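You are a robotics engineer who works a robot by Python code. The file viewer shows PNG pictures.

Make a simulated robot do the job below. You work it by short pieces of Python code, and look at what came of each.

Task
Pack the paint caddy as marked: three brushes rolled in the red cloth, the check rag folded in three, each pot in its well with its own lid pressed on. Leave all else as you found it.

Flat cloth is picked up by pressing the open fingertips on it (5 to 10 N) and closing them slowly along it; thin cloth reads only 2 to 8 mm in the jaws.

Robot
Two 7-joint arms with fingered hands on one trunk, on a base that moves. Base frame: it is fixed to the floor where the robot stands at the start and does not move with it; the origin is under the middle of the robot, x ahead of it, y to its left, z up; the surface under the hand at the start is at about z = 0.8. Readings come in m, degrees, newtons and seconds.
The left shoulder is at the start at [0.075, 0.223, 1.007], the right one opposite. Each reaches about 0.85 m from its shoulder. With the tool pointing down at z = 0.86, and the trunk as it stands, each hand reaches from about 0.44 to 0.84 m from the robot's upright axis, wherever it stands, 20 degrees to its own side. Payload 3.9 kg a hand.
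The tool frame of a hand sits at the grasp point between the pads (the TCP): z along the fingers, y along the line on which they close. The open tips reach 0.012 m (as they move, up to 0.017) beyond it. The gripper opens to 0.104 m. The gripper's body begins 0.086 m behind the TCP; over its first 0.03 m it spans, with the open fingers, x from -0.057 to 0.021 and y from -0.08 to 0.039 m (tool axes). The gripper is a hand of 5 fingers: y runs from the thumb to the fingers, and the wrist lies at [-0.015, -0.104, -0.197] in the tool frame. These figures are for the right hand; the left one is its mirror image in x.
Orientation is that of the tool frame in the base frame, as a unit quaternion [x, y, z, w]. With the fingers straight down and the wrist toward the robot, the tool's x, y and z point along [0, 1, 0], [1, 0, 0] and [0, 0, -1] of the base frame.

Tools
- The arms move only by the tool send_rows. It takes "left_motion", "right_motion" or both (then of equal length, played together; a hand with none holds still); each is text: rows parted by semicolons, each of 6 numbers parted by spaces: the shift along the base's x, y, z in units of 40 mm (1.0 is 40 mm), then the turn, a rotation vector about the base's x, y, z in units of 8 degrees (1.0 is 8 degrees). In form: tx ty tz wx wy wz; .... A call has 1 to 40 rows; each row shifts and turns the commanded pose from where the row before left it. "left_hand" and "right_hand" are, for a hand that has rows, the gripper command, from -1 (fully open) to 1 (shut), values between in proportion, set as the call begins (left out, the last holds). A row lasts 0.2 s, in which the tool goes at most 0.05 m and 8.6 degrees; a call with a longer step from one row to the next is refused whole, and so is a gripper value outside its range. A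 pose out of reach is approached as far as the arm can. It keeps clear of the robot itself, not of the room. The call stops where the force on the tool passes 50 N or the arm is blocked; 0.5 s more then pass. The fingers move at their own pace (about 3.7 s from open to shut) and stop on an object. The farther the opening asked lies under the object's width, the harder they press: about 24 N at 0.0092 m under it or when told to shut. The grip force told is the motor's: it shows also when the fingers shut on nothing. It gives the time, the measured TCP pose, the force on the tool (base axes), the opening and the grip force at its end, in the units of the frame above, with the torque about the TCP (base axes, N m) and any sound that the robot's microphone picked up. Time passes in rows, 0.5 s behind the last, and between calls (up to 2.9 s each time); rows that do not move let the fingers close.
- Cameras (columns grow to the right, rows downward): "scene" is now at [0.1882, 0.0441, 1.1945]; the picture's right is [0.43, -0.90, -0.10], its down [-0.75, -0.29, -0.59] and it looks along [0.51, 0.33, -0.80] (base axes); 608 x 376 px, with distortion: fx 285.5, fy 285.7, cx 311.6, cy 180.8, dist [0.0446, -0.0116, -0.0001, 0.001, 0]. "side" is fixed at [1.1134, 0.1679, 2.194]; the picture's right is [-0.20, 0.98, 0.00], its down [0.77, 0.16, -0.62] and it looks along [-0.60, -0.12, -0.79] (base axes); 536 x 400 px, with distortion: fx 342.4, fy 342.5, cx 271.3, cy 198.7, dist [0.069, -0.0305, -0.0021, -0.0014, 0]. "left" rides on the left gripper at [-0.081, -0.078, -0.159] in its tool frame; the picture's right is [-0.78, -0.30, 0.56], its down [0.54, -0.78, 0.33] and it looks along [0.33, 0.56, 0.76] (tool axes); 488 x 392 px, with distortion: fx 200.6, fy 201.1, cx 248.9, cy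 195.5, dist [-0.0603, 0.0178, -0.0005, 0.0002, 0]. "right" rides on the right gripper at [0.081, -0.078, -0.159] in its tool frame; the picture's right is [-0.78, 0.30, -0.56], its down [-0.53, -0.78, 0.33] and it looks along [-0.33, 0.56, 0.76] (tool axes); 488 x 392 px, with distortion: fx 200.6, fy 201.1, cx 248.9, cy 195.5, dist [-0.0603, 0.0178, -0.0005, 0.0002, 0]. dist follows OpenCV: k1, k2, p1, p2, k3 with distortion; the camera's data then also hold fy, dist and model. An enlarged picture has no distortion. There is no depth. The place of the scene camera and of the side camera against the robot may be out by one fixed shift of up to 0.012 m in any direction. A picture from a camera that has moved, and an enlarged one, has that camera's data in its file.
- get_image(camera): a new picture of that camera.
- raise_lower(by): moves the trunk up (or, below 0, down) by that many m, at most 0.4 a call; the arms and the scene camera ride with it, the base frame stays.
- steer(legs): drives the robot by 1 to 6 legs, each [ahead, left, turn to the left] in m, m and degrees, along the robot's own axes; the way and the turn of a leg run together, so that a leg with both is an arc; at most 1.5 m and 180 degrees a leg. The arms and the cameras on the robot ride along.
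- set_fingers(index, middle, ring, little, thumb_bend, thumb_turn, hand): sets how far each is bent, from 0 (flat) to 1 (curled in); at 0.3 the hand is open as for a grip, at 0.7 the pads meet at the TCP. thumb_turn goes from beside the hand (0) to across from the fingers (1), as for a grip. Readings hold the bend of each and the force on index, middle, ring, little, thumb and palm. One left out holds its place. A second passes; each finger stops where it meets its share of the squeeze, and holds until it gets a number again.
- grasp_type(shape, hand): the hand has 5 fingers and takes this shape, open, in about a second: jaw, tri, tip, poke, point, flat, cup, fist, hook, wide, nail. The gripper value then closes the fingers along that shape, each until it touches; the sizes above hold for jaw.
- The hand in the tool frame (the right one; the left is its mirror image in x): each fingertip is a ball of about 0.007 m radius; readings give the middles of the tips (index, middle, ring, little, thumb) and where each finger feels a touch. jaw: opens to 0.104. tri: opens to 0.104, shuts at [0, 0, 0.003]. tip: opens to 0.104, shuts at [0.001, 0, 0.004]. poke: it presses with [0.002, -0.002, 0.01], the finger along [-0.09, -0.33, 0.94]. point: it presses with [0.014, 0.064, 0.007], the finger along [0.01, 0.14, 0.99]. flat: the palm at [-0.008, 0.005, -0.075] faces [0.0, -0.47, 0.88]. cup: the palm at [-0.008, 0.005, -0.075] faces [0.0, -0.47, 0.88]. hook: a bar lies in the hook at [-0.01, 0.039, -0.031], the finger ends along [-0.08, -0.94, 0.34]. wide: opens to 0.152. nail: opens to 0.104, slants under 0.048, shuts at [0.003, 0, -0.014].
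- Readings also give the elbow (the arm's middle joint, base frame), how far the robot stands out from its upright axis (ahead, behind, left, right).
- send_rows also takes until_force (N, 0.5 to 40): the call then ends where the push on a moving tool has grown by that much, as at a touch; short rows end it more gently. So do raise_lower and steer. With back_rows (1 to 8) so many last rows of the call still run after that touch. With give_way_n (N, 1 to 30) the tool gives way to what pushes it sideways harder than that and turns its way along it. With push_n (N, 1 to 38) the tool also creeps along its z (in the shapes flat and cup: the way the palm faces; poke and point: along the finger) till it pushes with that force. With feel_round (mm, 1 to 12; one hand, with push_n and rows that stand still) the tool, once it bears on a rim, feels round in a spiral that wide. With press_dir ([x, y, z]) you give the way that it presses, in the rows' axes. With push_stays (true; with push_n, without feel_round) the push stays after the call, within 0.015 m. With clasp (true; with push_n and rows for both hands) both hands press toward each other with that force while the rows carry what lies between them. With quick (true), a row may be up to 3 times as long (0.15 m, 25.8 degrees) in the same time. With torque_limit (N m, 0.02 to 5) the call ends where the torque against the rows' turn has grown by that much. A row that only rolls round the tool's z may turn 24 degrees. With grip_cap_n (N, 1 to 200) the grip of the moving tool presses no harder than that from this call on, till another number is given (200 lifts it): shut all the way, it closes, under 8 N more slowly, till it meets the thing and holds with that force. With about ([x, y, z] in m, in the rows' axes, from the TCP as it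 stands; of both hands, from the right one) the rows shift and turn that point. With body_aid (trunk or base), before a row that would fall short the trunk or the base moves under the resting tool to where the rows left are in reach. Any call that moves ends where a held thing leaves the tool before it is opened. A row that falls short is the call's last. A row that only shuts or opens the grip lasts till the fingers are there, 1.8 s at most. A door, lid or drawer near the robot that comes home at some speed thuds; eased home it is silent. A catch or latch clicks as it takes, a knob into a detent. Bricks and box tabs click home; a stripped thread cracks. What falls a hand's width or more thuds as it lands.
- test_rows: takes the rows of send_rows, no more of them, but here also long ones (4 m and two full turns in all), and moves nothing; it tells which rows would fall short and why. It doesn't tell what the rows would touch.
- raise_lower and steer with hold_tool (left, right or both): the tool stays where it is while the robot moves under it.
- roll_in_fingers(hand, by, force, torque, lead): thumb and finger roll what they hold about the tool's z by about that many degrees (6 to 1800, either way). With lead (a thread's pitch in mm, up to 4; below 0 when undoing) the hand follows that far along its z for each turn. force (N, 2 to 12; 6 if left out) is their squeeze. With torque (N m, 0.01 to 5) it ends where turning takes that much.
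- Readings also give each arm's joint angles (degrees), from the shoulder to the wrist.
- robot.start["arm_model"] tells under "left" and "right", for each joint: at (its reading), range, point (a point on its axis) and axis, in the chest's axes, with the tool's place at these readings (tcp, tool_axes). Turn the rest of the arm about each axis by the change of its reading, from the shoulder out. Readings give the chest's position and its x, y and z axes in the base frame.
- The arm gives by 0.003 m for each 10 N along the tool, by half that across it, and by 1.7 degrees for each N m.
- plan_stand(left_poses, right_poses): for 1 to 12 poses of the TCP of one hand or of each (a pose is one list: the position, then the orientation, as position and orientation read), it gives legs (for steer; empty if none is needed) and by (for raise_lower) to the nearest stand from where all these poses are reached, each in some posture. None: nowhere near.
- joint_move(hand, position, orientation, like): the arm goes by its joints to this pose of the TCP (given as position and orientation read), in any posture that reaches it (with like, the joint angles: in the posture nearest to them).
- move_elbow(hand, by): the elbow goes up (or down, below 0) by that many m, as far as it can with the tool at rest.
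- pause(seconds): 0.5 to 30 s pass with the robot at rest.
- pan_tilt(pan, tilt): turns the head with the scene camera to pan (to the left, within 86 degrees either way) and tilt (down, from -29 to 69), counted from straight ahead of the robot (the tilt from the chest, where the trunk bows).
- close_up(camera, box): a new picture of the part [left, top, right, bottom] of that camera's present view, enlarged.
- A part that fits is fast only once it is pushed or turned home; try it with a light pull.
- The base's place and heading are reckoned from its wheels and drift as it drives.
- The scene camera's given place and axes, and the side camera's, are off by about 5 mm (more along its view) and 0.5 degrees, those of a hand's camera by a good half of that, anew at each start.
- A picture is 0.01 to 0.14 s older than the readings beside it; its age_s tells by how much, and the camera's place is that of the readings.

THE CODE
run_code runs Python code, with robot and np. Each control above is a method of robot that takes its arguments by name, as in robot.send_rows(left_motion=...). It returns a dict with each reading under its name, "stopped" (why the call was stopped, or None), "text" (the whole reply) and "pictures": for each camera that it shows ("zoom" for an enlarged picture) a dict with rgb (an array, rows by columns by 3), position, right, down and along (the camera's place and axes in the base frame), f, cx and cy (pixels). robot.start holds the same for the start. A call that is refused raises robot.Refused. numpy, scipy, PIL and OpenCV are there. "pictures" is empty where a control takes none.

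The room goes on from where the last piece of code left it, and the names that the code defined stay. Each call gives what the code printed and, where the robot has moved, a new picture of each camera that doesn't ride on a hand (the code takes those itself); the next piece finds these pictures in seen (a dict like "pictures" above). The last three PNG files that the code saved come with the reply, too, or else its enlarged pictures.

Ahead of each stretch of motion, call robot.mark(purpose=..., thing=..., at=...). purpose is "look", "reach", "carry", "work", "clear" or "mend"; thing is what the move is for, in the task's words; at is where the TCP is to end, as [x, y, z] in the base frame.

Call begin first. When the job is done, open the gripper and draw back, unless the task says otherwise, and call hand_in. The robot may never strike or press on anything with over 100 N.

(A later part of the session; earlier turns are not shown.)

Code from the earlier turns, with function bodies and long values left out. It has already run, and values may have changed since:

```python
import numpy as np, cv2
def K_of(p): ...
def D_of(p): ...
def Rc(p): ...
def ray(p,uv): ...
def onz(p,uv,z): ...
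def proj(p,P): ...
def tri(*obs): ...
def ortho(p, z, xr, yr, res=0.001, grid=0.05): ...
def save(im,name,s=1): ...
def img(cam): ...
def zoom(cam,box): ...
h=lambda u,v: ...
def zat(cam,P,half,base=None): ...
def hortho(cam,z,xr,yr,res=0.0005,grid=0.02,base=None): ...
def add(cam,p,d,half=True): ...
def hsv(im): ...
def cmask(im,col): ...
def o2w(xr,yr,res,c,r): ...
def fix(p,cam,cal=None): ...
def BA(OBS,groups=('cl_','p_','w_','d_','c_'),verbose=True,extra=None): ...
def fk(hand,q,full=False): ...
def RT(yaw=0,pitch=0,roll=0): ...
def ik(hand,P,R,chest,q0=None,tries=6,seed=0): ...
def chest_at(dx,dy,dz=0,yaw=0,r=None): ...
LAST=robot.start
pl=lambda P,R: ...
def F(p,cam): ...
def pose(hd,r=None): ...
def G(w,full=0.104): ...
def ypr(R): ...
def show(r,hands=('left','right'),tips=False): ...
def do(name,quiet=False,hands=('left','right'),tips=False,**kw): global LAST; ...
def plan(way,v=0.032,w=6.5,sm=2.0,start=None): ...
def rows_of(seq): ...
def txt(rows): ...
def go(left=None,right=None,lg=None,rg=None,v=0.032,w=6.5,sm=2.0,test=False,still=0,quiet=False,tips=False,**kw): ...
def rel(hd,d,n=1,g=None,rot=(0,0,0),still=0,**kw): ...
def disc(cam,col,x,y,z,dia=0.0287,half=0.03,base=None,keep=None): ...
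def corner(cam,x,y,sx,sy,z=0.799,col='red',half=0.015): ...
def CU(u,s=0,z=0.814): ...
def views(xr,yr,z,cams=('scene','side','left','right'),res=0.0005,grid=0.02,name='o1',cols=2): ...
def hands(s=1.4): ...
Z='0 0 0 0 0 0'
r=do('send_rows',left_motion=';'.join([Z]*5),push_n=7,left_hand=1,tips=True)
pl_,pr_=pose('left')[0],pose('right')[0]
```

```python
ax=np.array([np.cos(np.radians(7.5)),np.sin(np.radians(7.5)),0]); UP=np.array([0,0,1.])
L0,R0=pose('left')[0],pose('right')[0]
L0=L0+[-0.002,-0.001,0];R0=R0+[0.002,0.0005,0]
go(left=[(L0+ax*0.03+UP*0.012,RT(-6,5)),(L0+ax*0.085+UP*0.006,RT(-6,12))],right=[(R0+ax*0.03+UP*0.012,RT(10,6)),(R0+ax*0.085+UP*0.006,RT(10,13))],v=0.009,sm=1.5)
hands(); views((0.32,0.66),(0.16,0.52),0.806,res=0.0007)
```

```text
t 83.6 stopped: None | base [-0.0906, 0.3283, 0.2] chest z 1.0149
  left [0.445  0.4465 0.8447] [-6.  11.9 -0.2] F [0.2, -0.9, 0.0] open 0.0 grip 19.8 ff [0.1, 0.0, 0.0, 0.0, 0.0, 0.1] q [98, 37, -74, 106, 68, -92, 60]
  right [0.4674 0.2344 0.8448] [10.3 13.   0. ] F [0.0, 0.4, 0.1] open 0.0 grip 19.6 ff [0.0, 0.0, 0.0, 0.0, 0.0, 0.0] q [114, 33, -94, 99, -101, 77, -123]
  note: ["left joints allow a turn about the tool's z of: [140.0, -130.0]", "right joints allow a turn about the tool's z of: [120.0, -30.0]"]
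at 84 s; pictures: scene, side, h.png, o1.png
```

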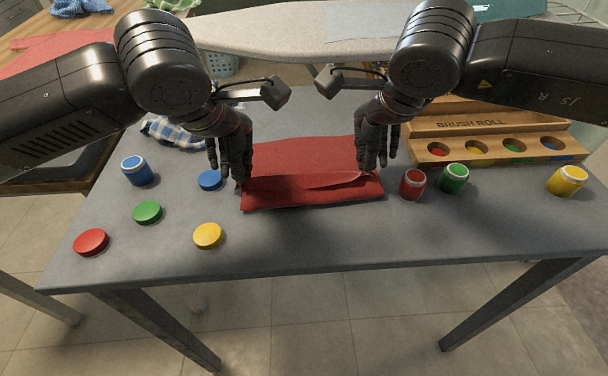

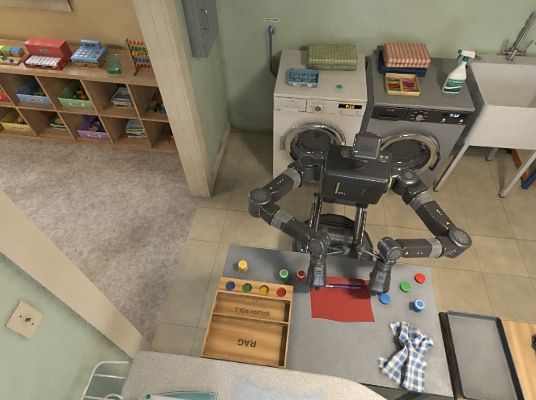

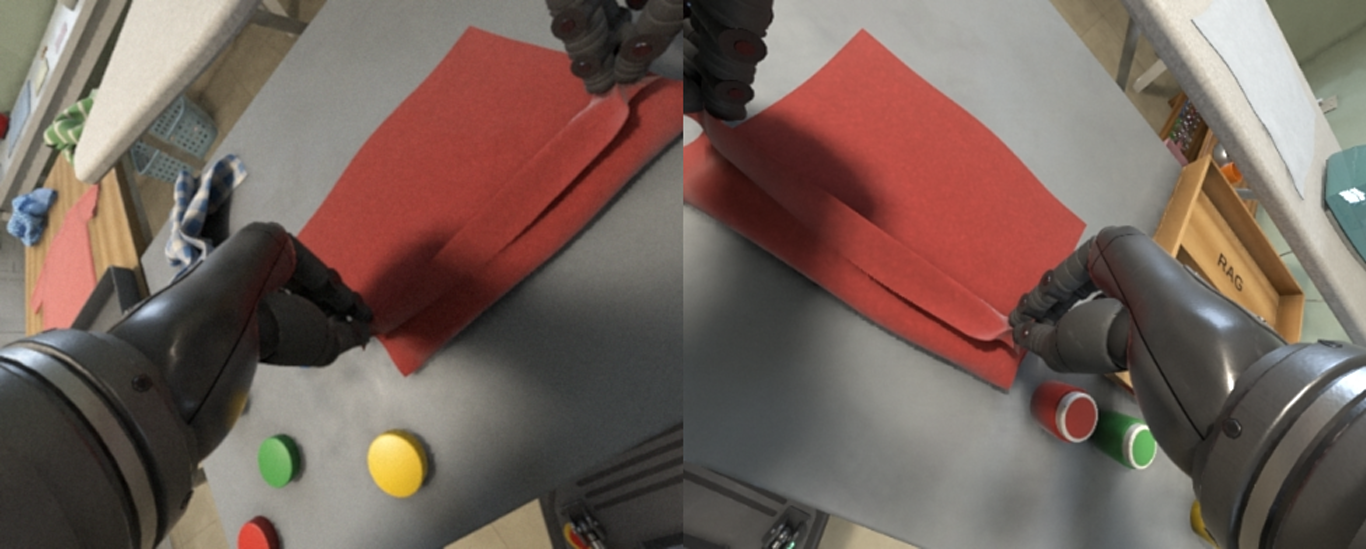

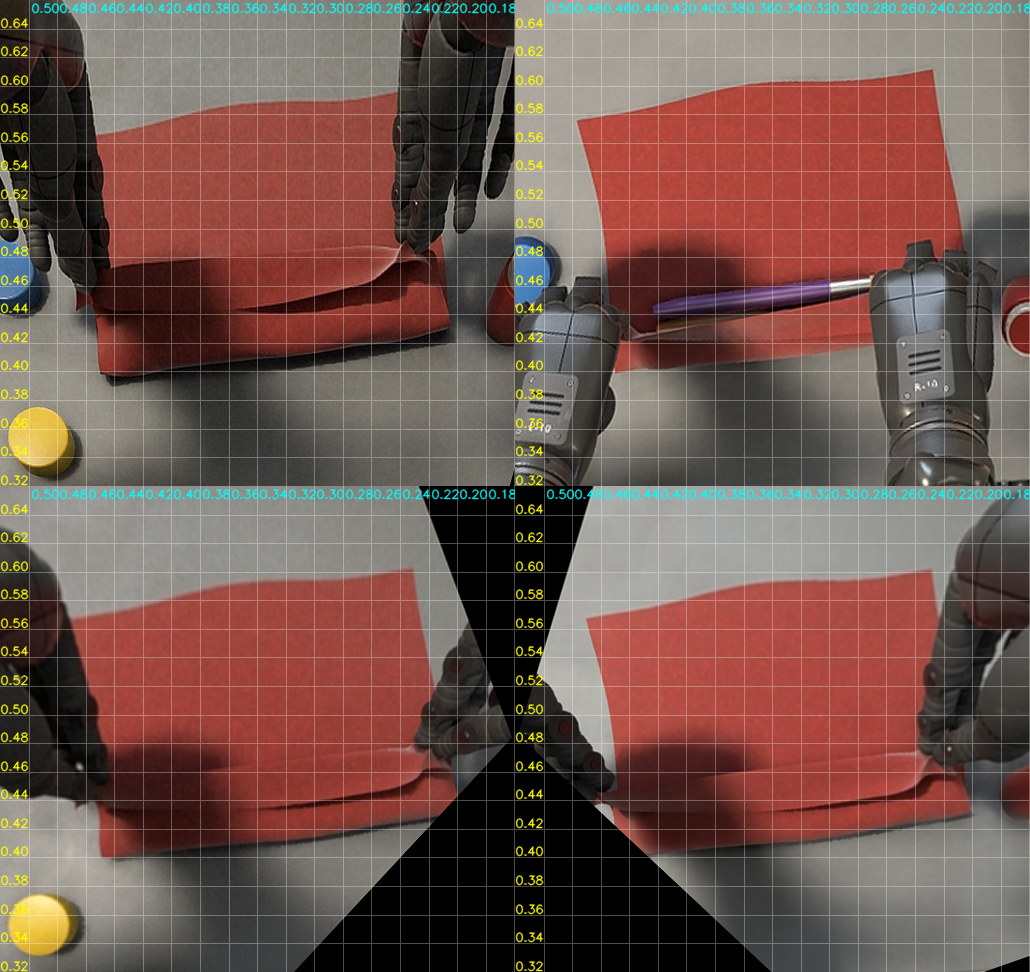

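```python
go(left=[(L0+ax*0.104-UP*0.004,RT(-4,16)),(L0+ax*0.114-UP*0.021,RT(-3,20))],right=[(R0+ax*0.104-UP*0.004,RT(10,17)),(R0+ax*0.114-UP*0.021,RT(10,20))],v=0.008,sm=1.5)
def ends(P,half=0.05,name='z1',cams=('left','right')):
    save(np.hstack([zat(c,P,half)['rgb'] for c in cams]),name,1.3)
hands(); views((0.36,0.62),(0.18,0.52),0.806,res=0.0006)
```

```text
t 85.3 stopped: None | base [-0.0906, 0.3283, 0.2] chest z 1.015
  left [0.4727 0.4502 0.818 ] [-3.2 19.8 -0.2] F [0.1, -1.9, 0.7] open 0.0 grip 19.9 ff [0.0, 0.0, 0.1, 0.0, 0.1, 0.0] q [97, 32, -75, 93, 71, -92, 54]
  right [0.4974 0.2383 0.8177] [10. 20.  0.] F [-0.1, 1.2, 1.0] open 0.0 grip 19.9 ff [0.0, 0.1, 0.0, 0.1, 0.0, 0.1] q [110, 27, -94, 84, -97, 78, -132]
  note: ["left joints allow a turn about the tool's z of: [120.0, -110.0]", "right joints allow a turn about the tool's z of: [100.0, -30.0]"]
at 85 s; pictures: scene, side, h.png, o1.png
```

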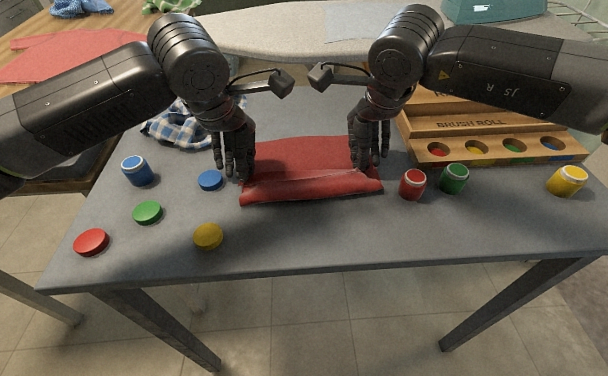

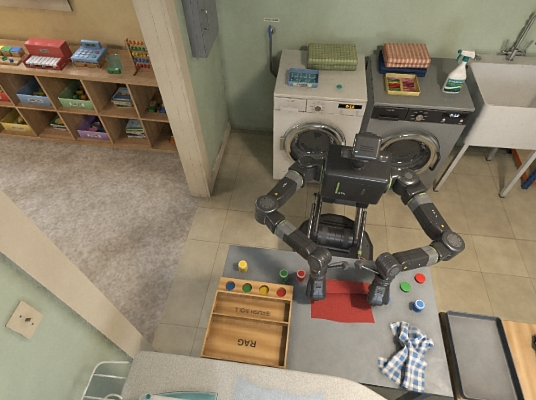

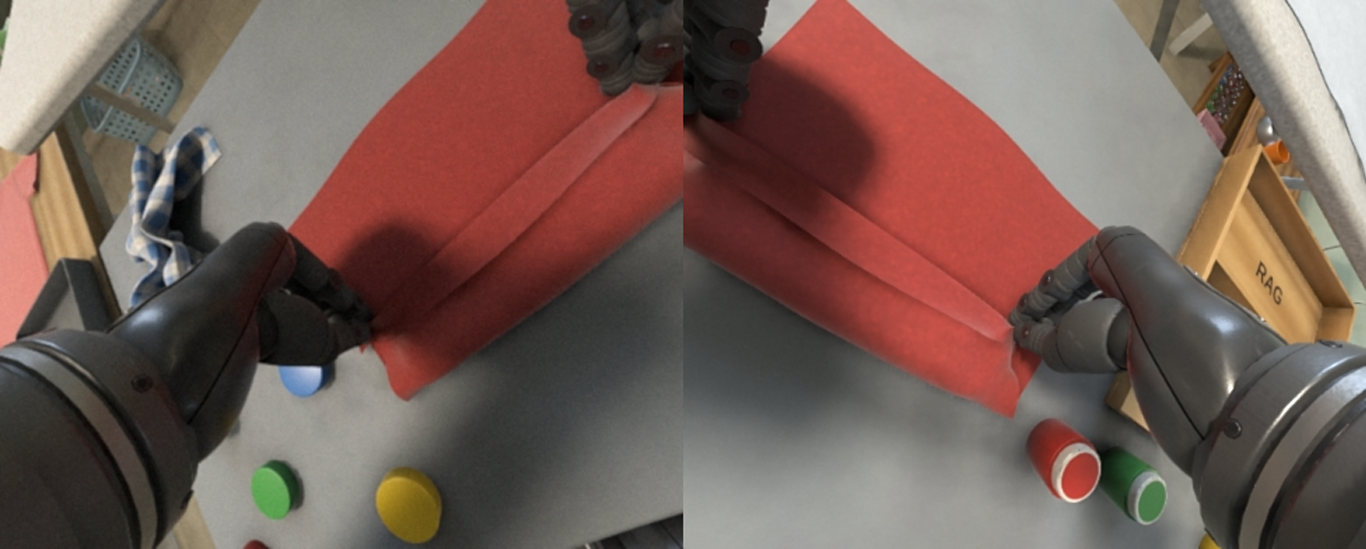

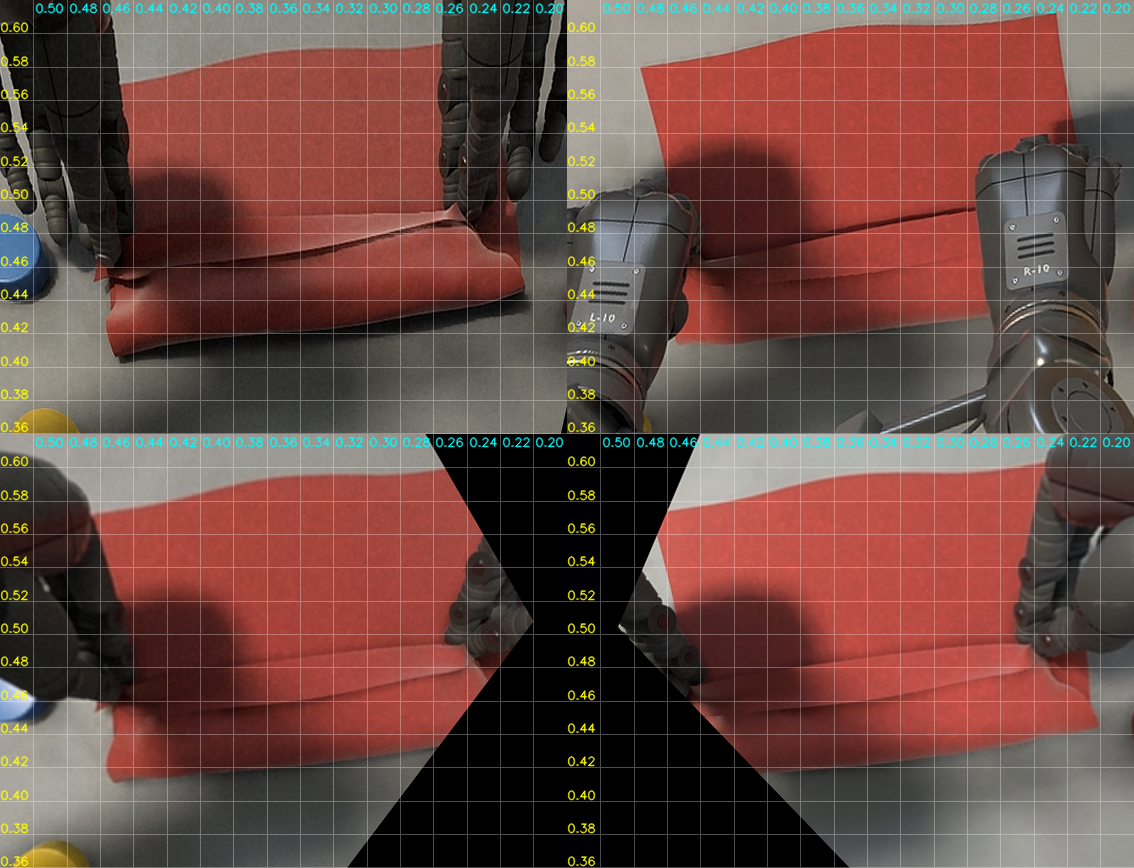

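```python
robot.mark(purpose='clear',thing='red cloth flap',at=[0.49,0.46,0.88])
L1,R1=pose('left')[0],pose('right')[0]
go(left=[(L1+ax*0.003+UP*0.005,None)],right=[(R1+ax*0.003+UP*0.005,None)],v=0.002,sm=1,lg=G(0.024),rg=G(0.024),quiet=True)
go(left=[(L1+ax*0.018+UP*0.022,None),(L1+[0.0,0.05,0.075],RT(-10,10))],right=[(R1+ax*0.018+UP*0.022,None),(R1+[-0.02,0.01,0.07],RT(8,8))],v=[0.01,0.025],sm=1.5)
hands(); views((0.36,0.62),(0.18,0.52),0.806,res=0.0006)
```

```text
t 89.6 stopped: None | base [-0.0906, 0.3283, 0.2] chest z 1.0151
  left [0.4723 0.5002 0.8931] [-9.9 10.3  0.1] F [0.2, -0.3, -0.1] open 0.0248 grip 0.0 ff [0.0, 0.1, 0.1, 0.0, 0.0, 0.0] q [102, 42, -70, 101, 73, -90, 45]
  right [0.4774 0.248  0.8892] [ 8.   8.2 -0.3] F [0.0, -0.3, -0.1] open 0.0244 grip 0.1 ff [0.0, 0.0, 0.1, 0.0, 0.1, 0.0] q [118, 31, -93, 98, -102, 78, -119]
  note: ["left joints allow a turn about the tool's z of: [120.0, -130.0]", "right joints allow a turn about the tool's z of: [120.0, -40.0]"]
at 90 s; pictures: scene, side, h.png, o1.png
```

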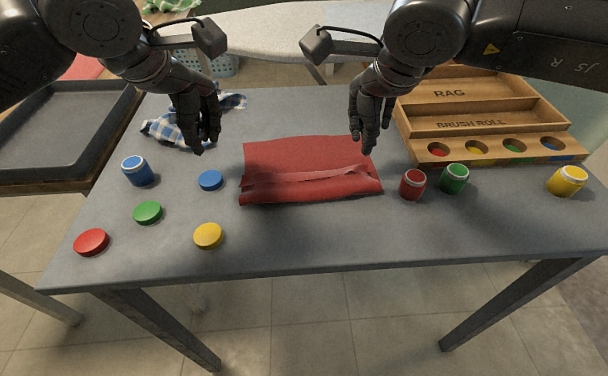

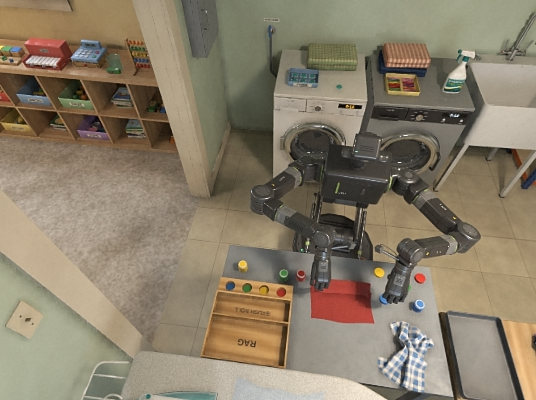

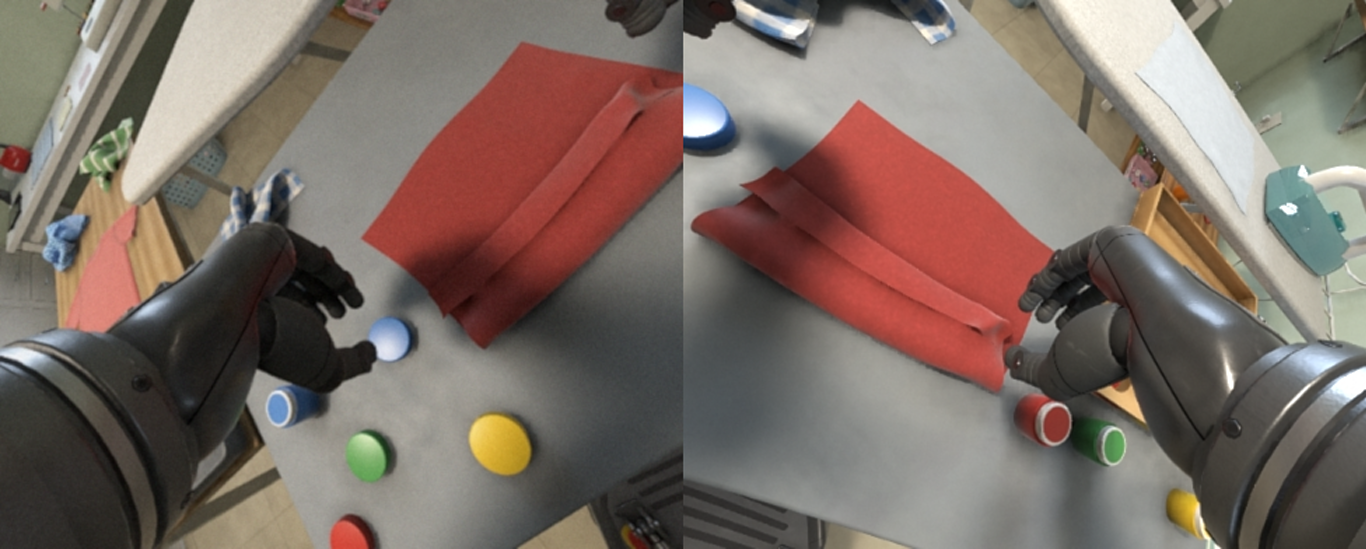

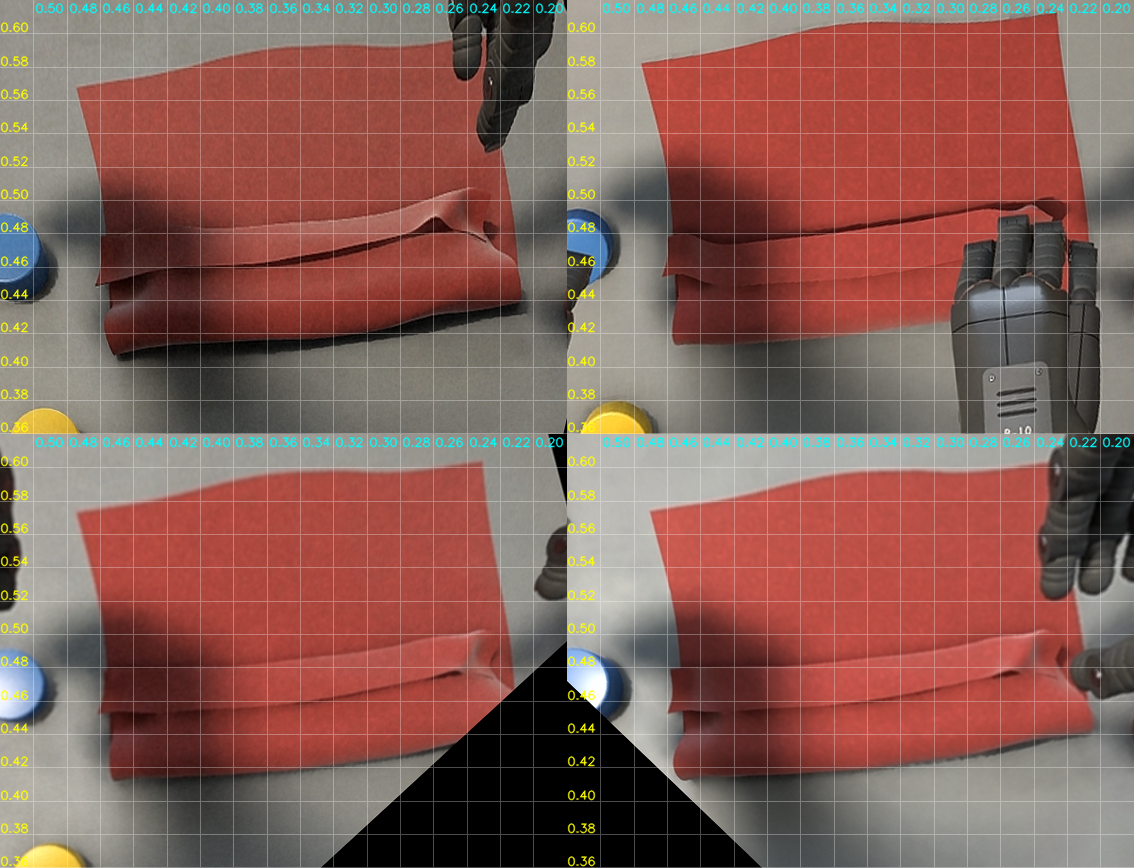

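```python
robot.mark(purpose='reach',thing='brush roll',at=[0.40,0.35,0.80])
r=do('grasp_type',shape='flat',hand='right',hands=['right'],tips=True)
P,R=pose('right')
save(np.hstack([zat('left',P+R.apply([0,0.03,-0.05]),0.09)['rgb'],zat('right',P+R.apply([0,0.03,-0.05]),0.09)['rgb']]),'z1',1.4)
save(zat('scene',[0.45,0.35,0.81],0.11)['rgb'],'z2',2)
n=np.array([0,-0.47,0.88]); f=np.array([0,0.88,0.47]); pal=np.array([-0.008,0.005,-0.075])
for t in r['right_fingertips']: d=np.array(t)-pal; print('x',t[0],'along',round(d@f,4),'below palm',round(d@n,4))
```

```text
t 90.5 stopped: None | base [-0.0906, 0.3283, 0.2] chest z 1.0151
  right [0.4776 0.2484 0.8889] [ 8.   8.2 -0.3] F [0.0, -0.2, 0.1] open 0.096 grip 0.0 ff [0.1, 0.1, 0.0, 0.0, 0.0, 0.0] q [118, 31, -93, 98, -102, 78, -119]
    tips [[0.0105, 0.0925, -0.022], [-0.0105, 0.1023, -0.0162], [-0.0315, 0.0921, -0.0183], [-0.0533, 0.0693, -0.0296], [0.0458, 0.0519, -0.0453]] [0.03, 0.02, 0.05, 0.12, 0.34, 0.19]
x 0.0105 along 0.1019 below palm 0.0055
x -0.0105 along 0.1133 below palm 0.006
x -0.0315 along 0.1033 below palm 0.009
x -0.0533 along 0.0779 below palm 0.0097
x 0.0458 along 0.0552 below palm 0.0041
at 91 s; pictures: scene, side, z1.png, z2.png
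```

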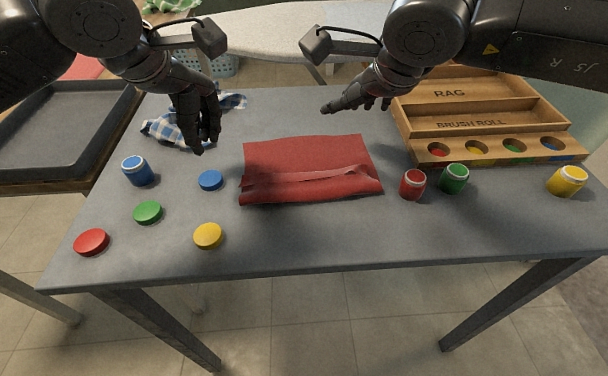

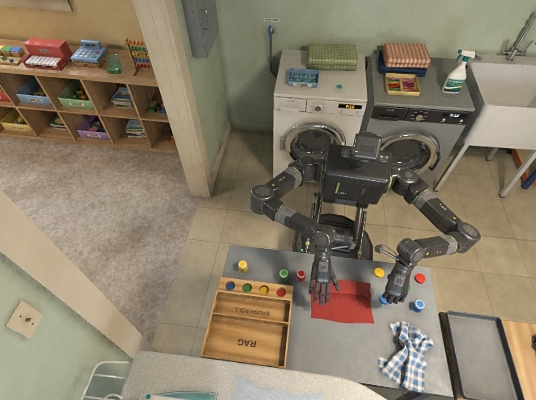

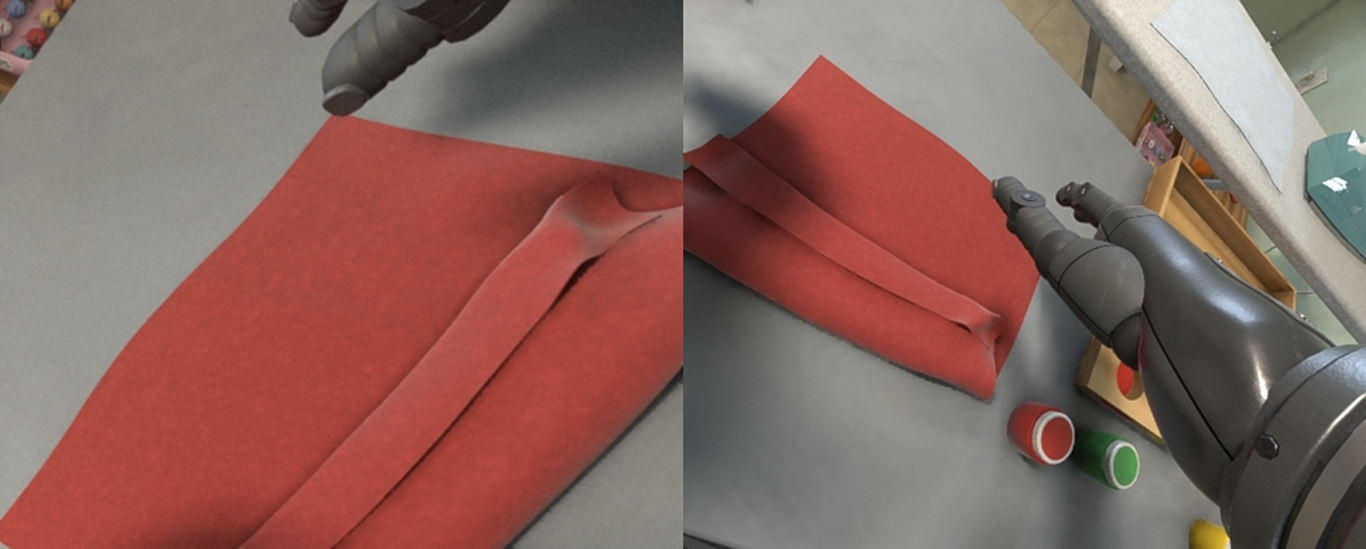

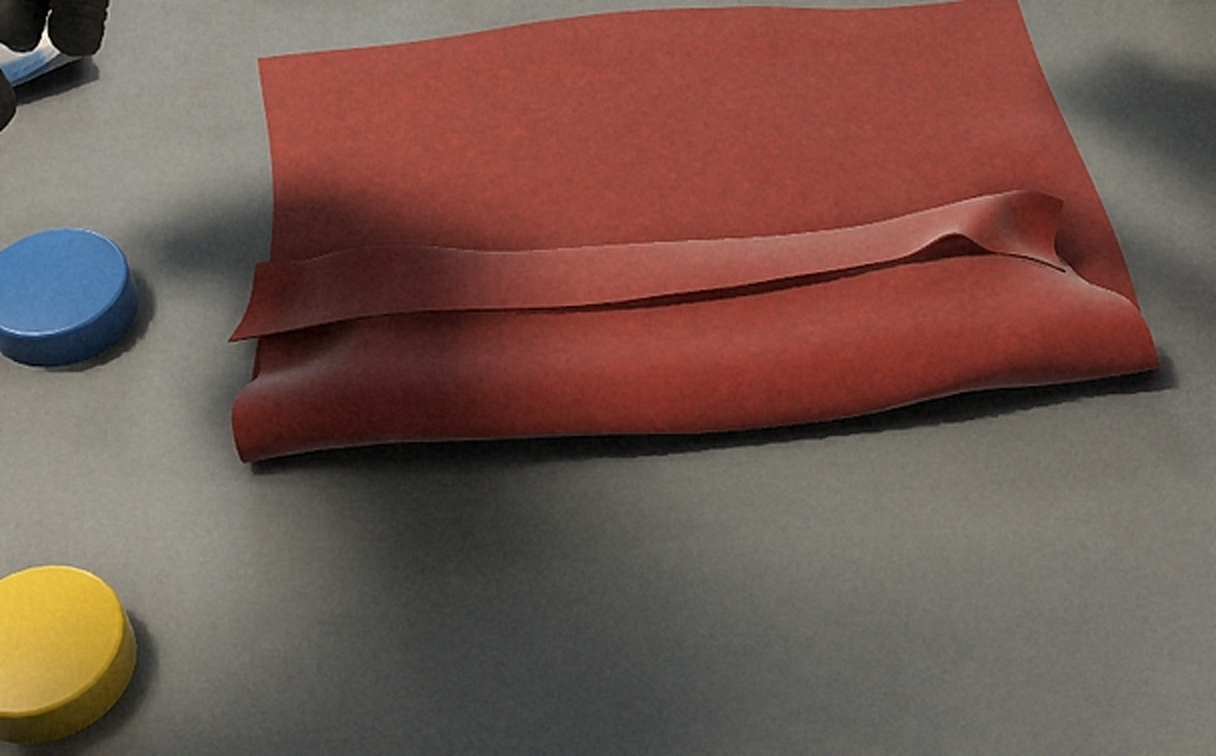

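```python
fn=np.array([0,-0.47,0.88]);fn/=np.linalg.norm(fn); ff=np.array([0,fn[2],-fn[1]]); pal=np.array([-0.008,0.005,-0.075])
def flatpose(W,along,yaw=7.5,pitch=-29,below=0.009,hd='right'):
    R=RT(yaw,pitch); c=pal+ff*along+fn*below; c[0]=-0.0105*(1 if hd=='right' else -1)
    return np.array(W)-R.apply(c),R
Ph,Rh=flatpose((0.457,0.347,0.85),0.072); Pc,_=flatpose((0.457,0.347,0.83),0.072); print(Ph)
go(right=[(Ph,Rh),(Pc-UP*0.015,Rh),(Pc-UP*0.015-ax*0.05,Rh)],test=True)
go(right=[(Ph,Rh),(Pc,Rh)],v=[0.03,0.012],w=5); print(LAST['right_elbow'])
rel('right',(0,0,-0.02),n=8,until_force=2.0,tips=True)
hands(); save(zat('left',[0.44,0.35,0.81],0.1)['rgb'],'z1',2)
```

```text
[0.41582891 0.35217033 0.78985533]
11 rows: every row is in reach
right fingertips at the last pose, as now bent (base frame): [[0.435, 0.365, 0.819], [0.449, 0.345, 0.818], [0.442, 0.323, 0.815], [0.419, 0.297, 0.813], [0.385, 0.394, 0.82]]
t 94.1 stopped: None | base [-0.0906, 0.3283, 0.2] chest z 1.0136
  right [0.4153 0.3513 0.7692] [  7.3 -29.    0.4] F [-0.5, 0.1, 0.0] open 0.0 grip 0.1 ff [0.1, 0.0, 0.0, 0.0, 0.1, 0.0] q [108, 13, -117, 123, -164, 91, -62]
  note: ["right joints allow a turn about the tool's z of: [310.0, -10.0]"]
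[0.309, 0.047, 1.02]
t 96.4 stopped: stopped in row 8 (right hand): the force on the tool changed by as much as was asked; the commanded pose now lies on the row's line, as far along as the tool got | base [-0.0906, 0.3283, 0.2] chest z 1.0146
  right [0.415  0.3519 0.753 ] [  7.3 -29.2   0.5] F [-0.6, -0.6, 1.7] open 0.0 grip 0.2 ff [0.0, 0.1, 0.1, 0.0, 0.0, 0.0] q [110, 10, -123, 121, -164, 90, -55]
    tips [[0.0116, 0.0955, -0.0241], [-0.0112, 0.1063, -0.0183], [-0.0326, 0.0982, -0.024], [-0.0548, 0.0758, -0.0359], [0.0401, 0.0568, -0.0465]] [0.0, 0.0, 0.0, 0.0, 0.32, 0.0]
  note: ["right joints allow a turn about the tool's z of: [310.0, -10.0]", "stopped in row 8 (right hand): the force on the tool changed by as much as was asked; the commanded pose now lies on the row's line, as far along as the tool got"]
at 96 s; pictures: scene, side, h.png, z1.png
```

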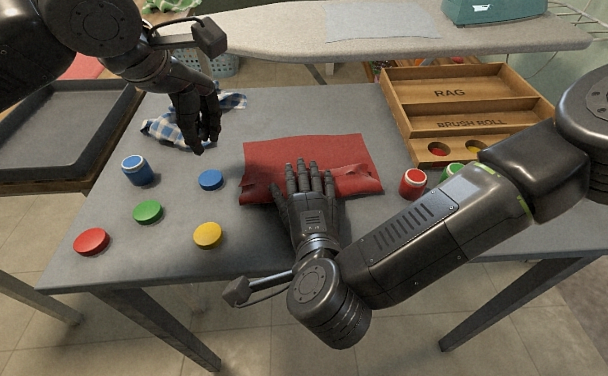

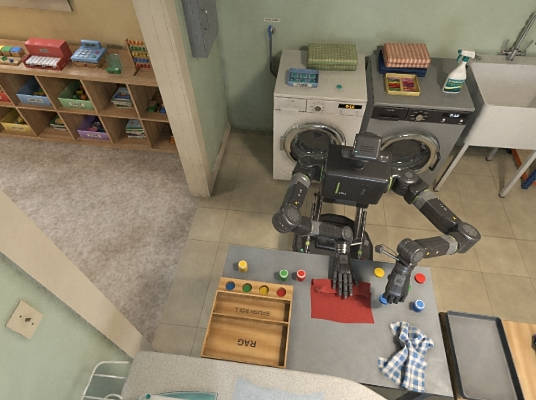

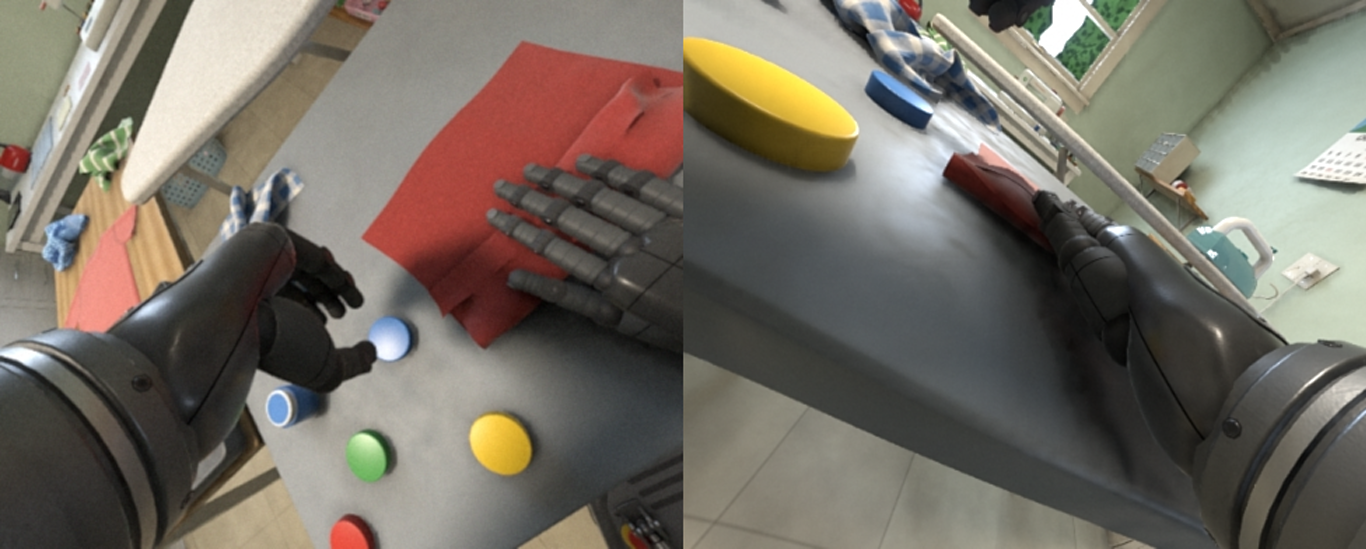

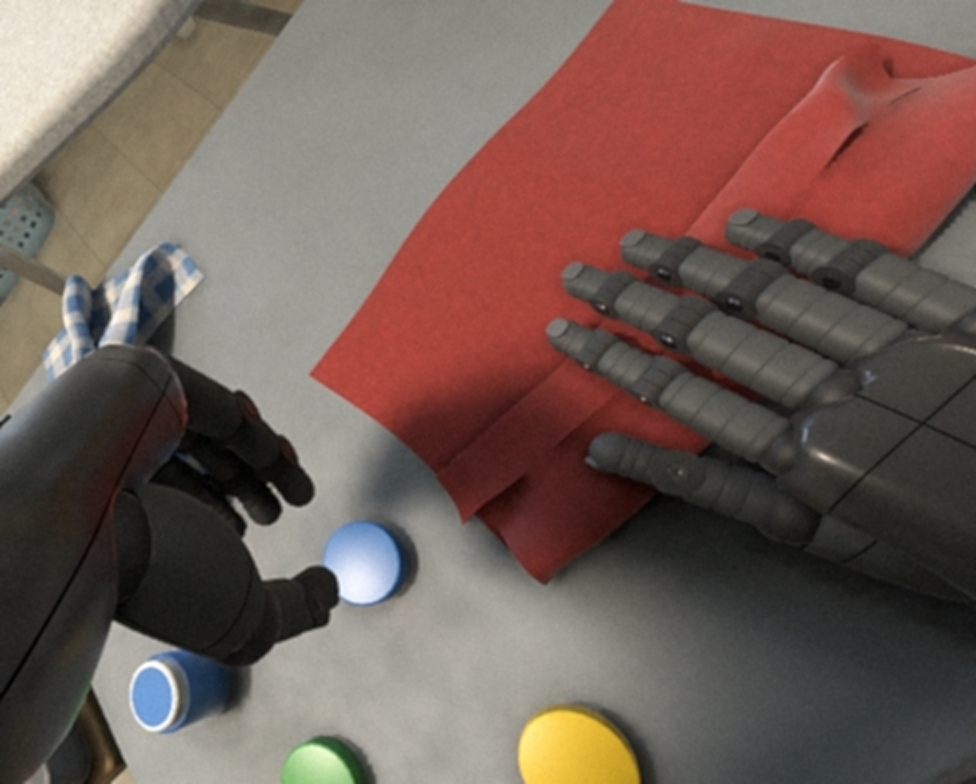

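```python
print(LAST['right_wrist_torque'])
P,R=pose('right'); t=go(right=[(P-ax*0.045,None)],test=True)
if 'every row' in t:
    robot.mark(purpose='work',thing='roll the brushes in the red cloth',at=(P-ax*0.045).tolist())
    go(right=[(P-ax*0.045,None)],v=0.006,sm=1,push_n=3); print(LAST['right_wrist_torque'])
    hands(); save(zat('left',[0.44,0.35,0.81],0.1)['rgb'],'z1',2); save(zat('scene',[0.44,0.35,0.81],0.11)['rgb'],'z2',2)
```

```text
[0.08, -0.07, 0.0]
4 rows: every row is in reach
right fingertips at the last pose, as now bent (base frame): [[0.441, 0.367, 0.82], [0.455, 0.345, 0.821], [0.448, 0.322, 0.821], [0.426, 0.297, 0.821], [0.392, 0.39, 0.822]]
t 98.7 stopped: None | base [-0.0906, 0.3283, 0.2] chest z 1.0146
  right [0.3706 0.346  0.7517] [  7.3 -29.3   0.4] F [0.1, -0.4, 2.2] open 0.0 grip 0.1 ff [0.2, 0.3, 0.0, 0.0, 0.0, 0.0] q [109, 8, -124, 128, -164, 99, -53]
  note: ["right joints allow a turn about the tool's z of: [300.0, -10.0]"]
[-0.04, -0.05, 0.05]
at 99 s; pictures: scene, side, h.png, z1.png, z2.png
```

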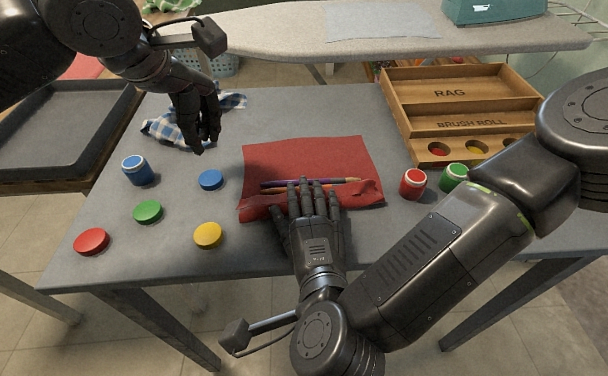

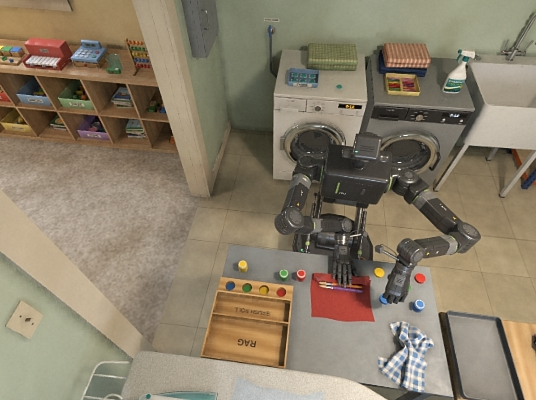

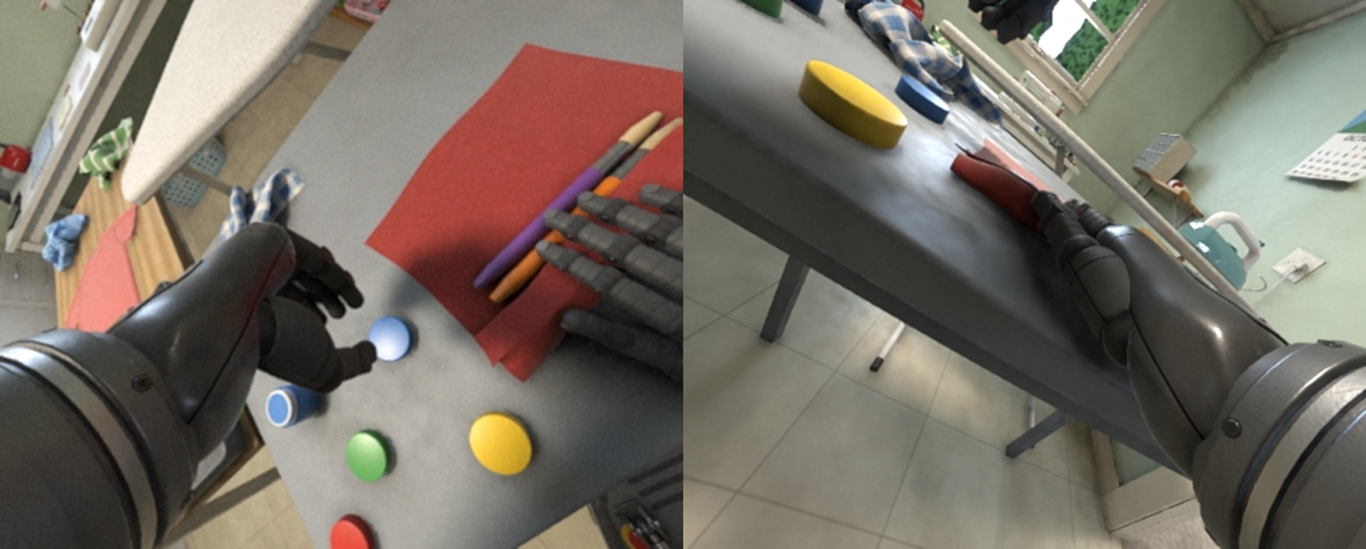

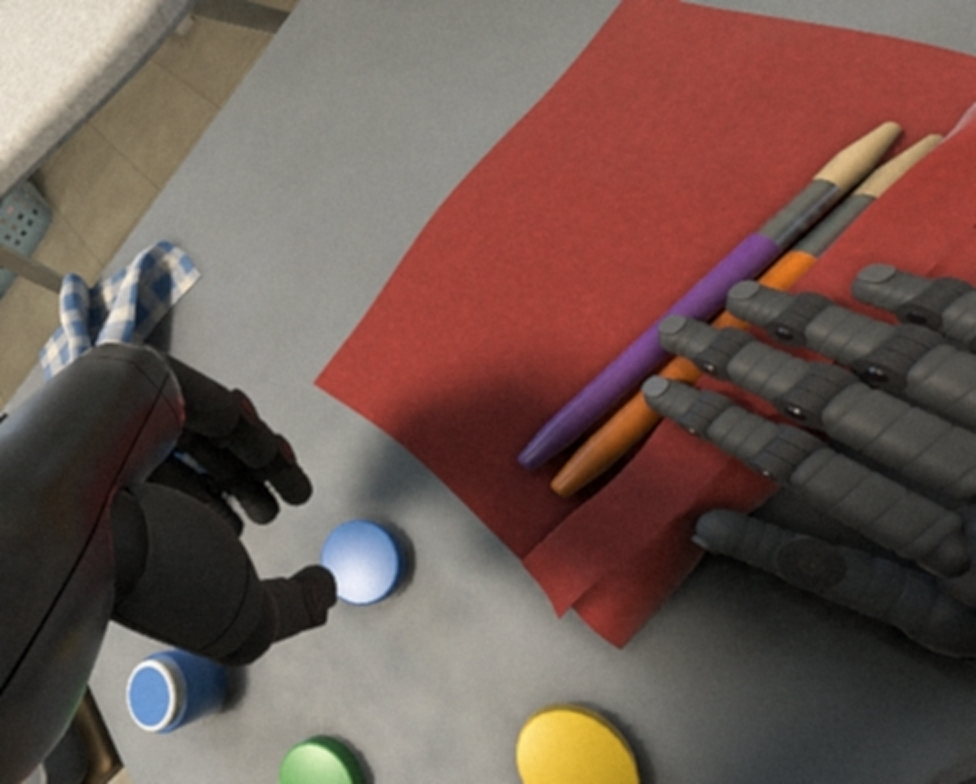

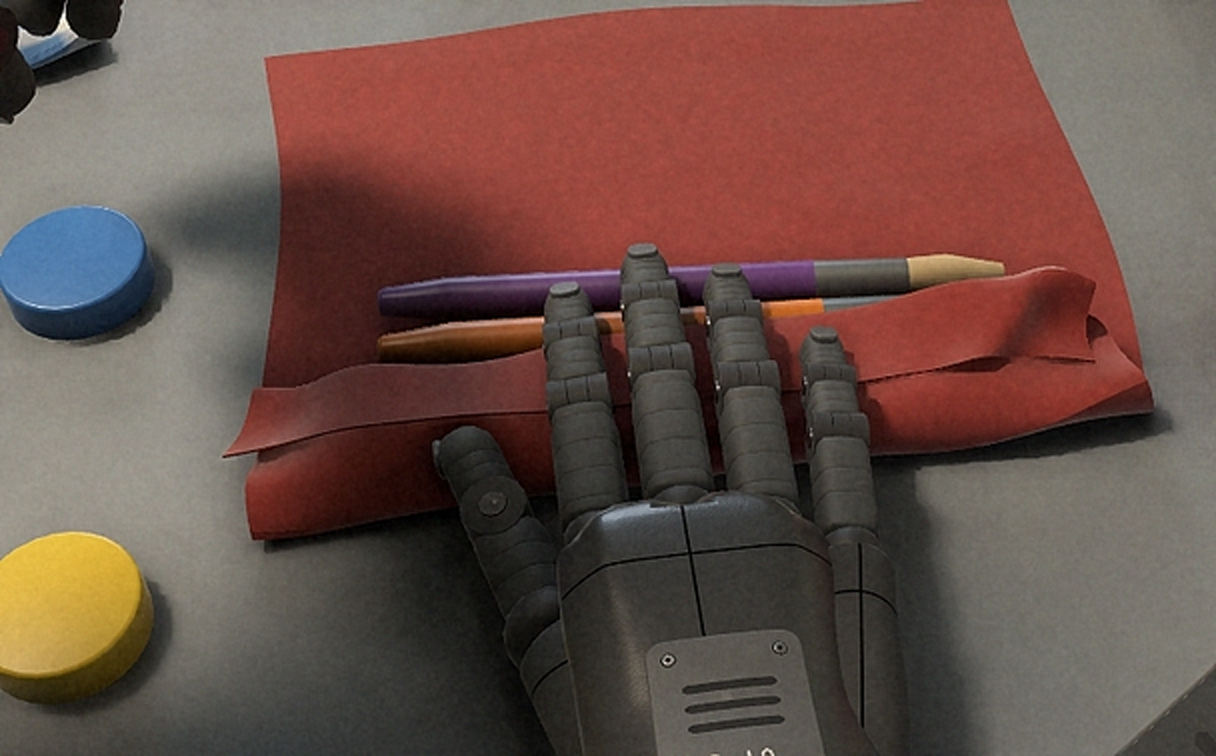

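```python
views((0.36,0.52),(0.19,0.49),0.807,cams=('scene','side','left'),res=0.0004,cols=1)
save(zat('right',[0.42,0.43,0.81],0.05)['rgb'],'z1',2)
save(zat('side',[0.44,0.35,0.81],0.12)['rgb'],'z2',2)
```

```text
at 99 s; pictures: o1.png, z1.png, z2.png
```

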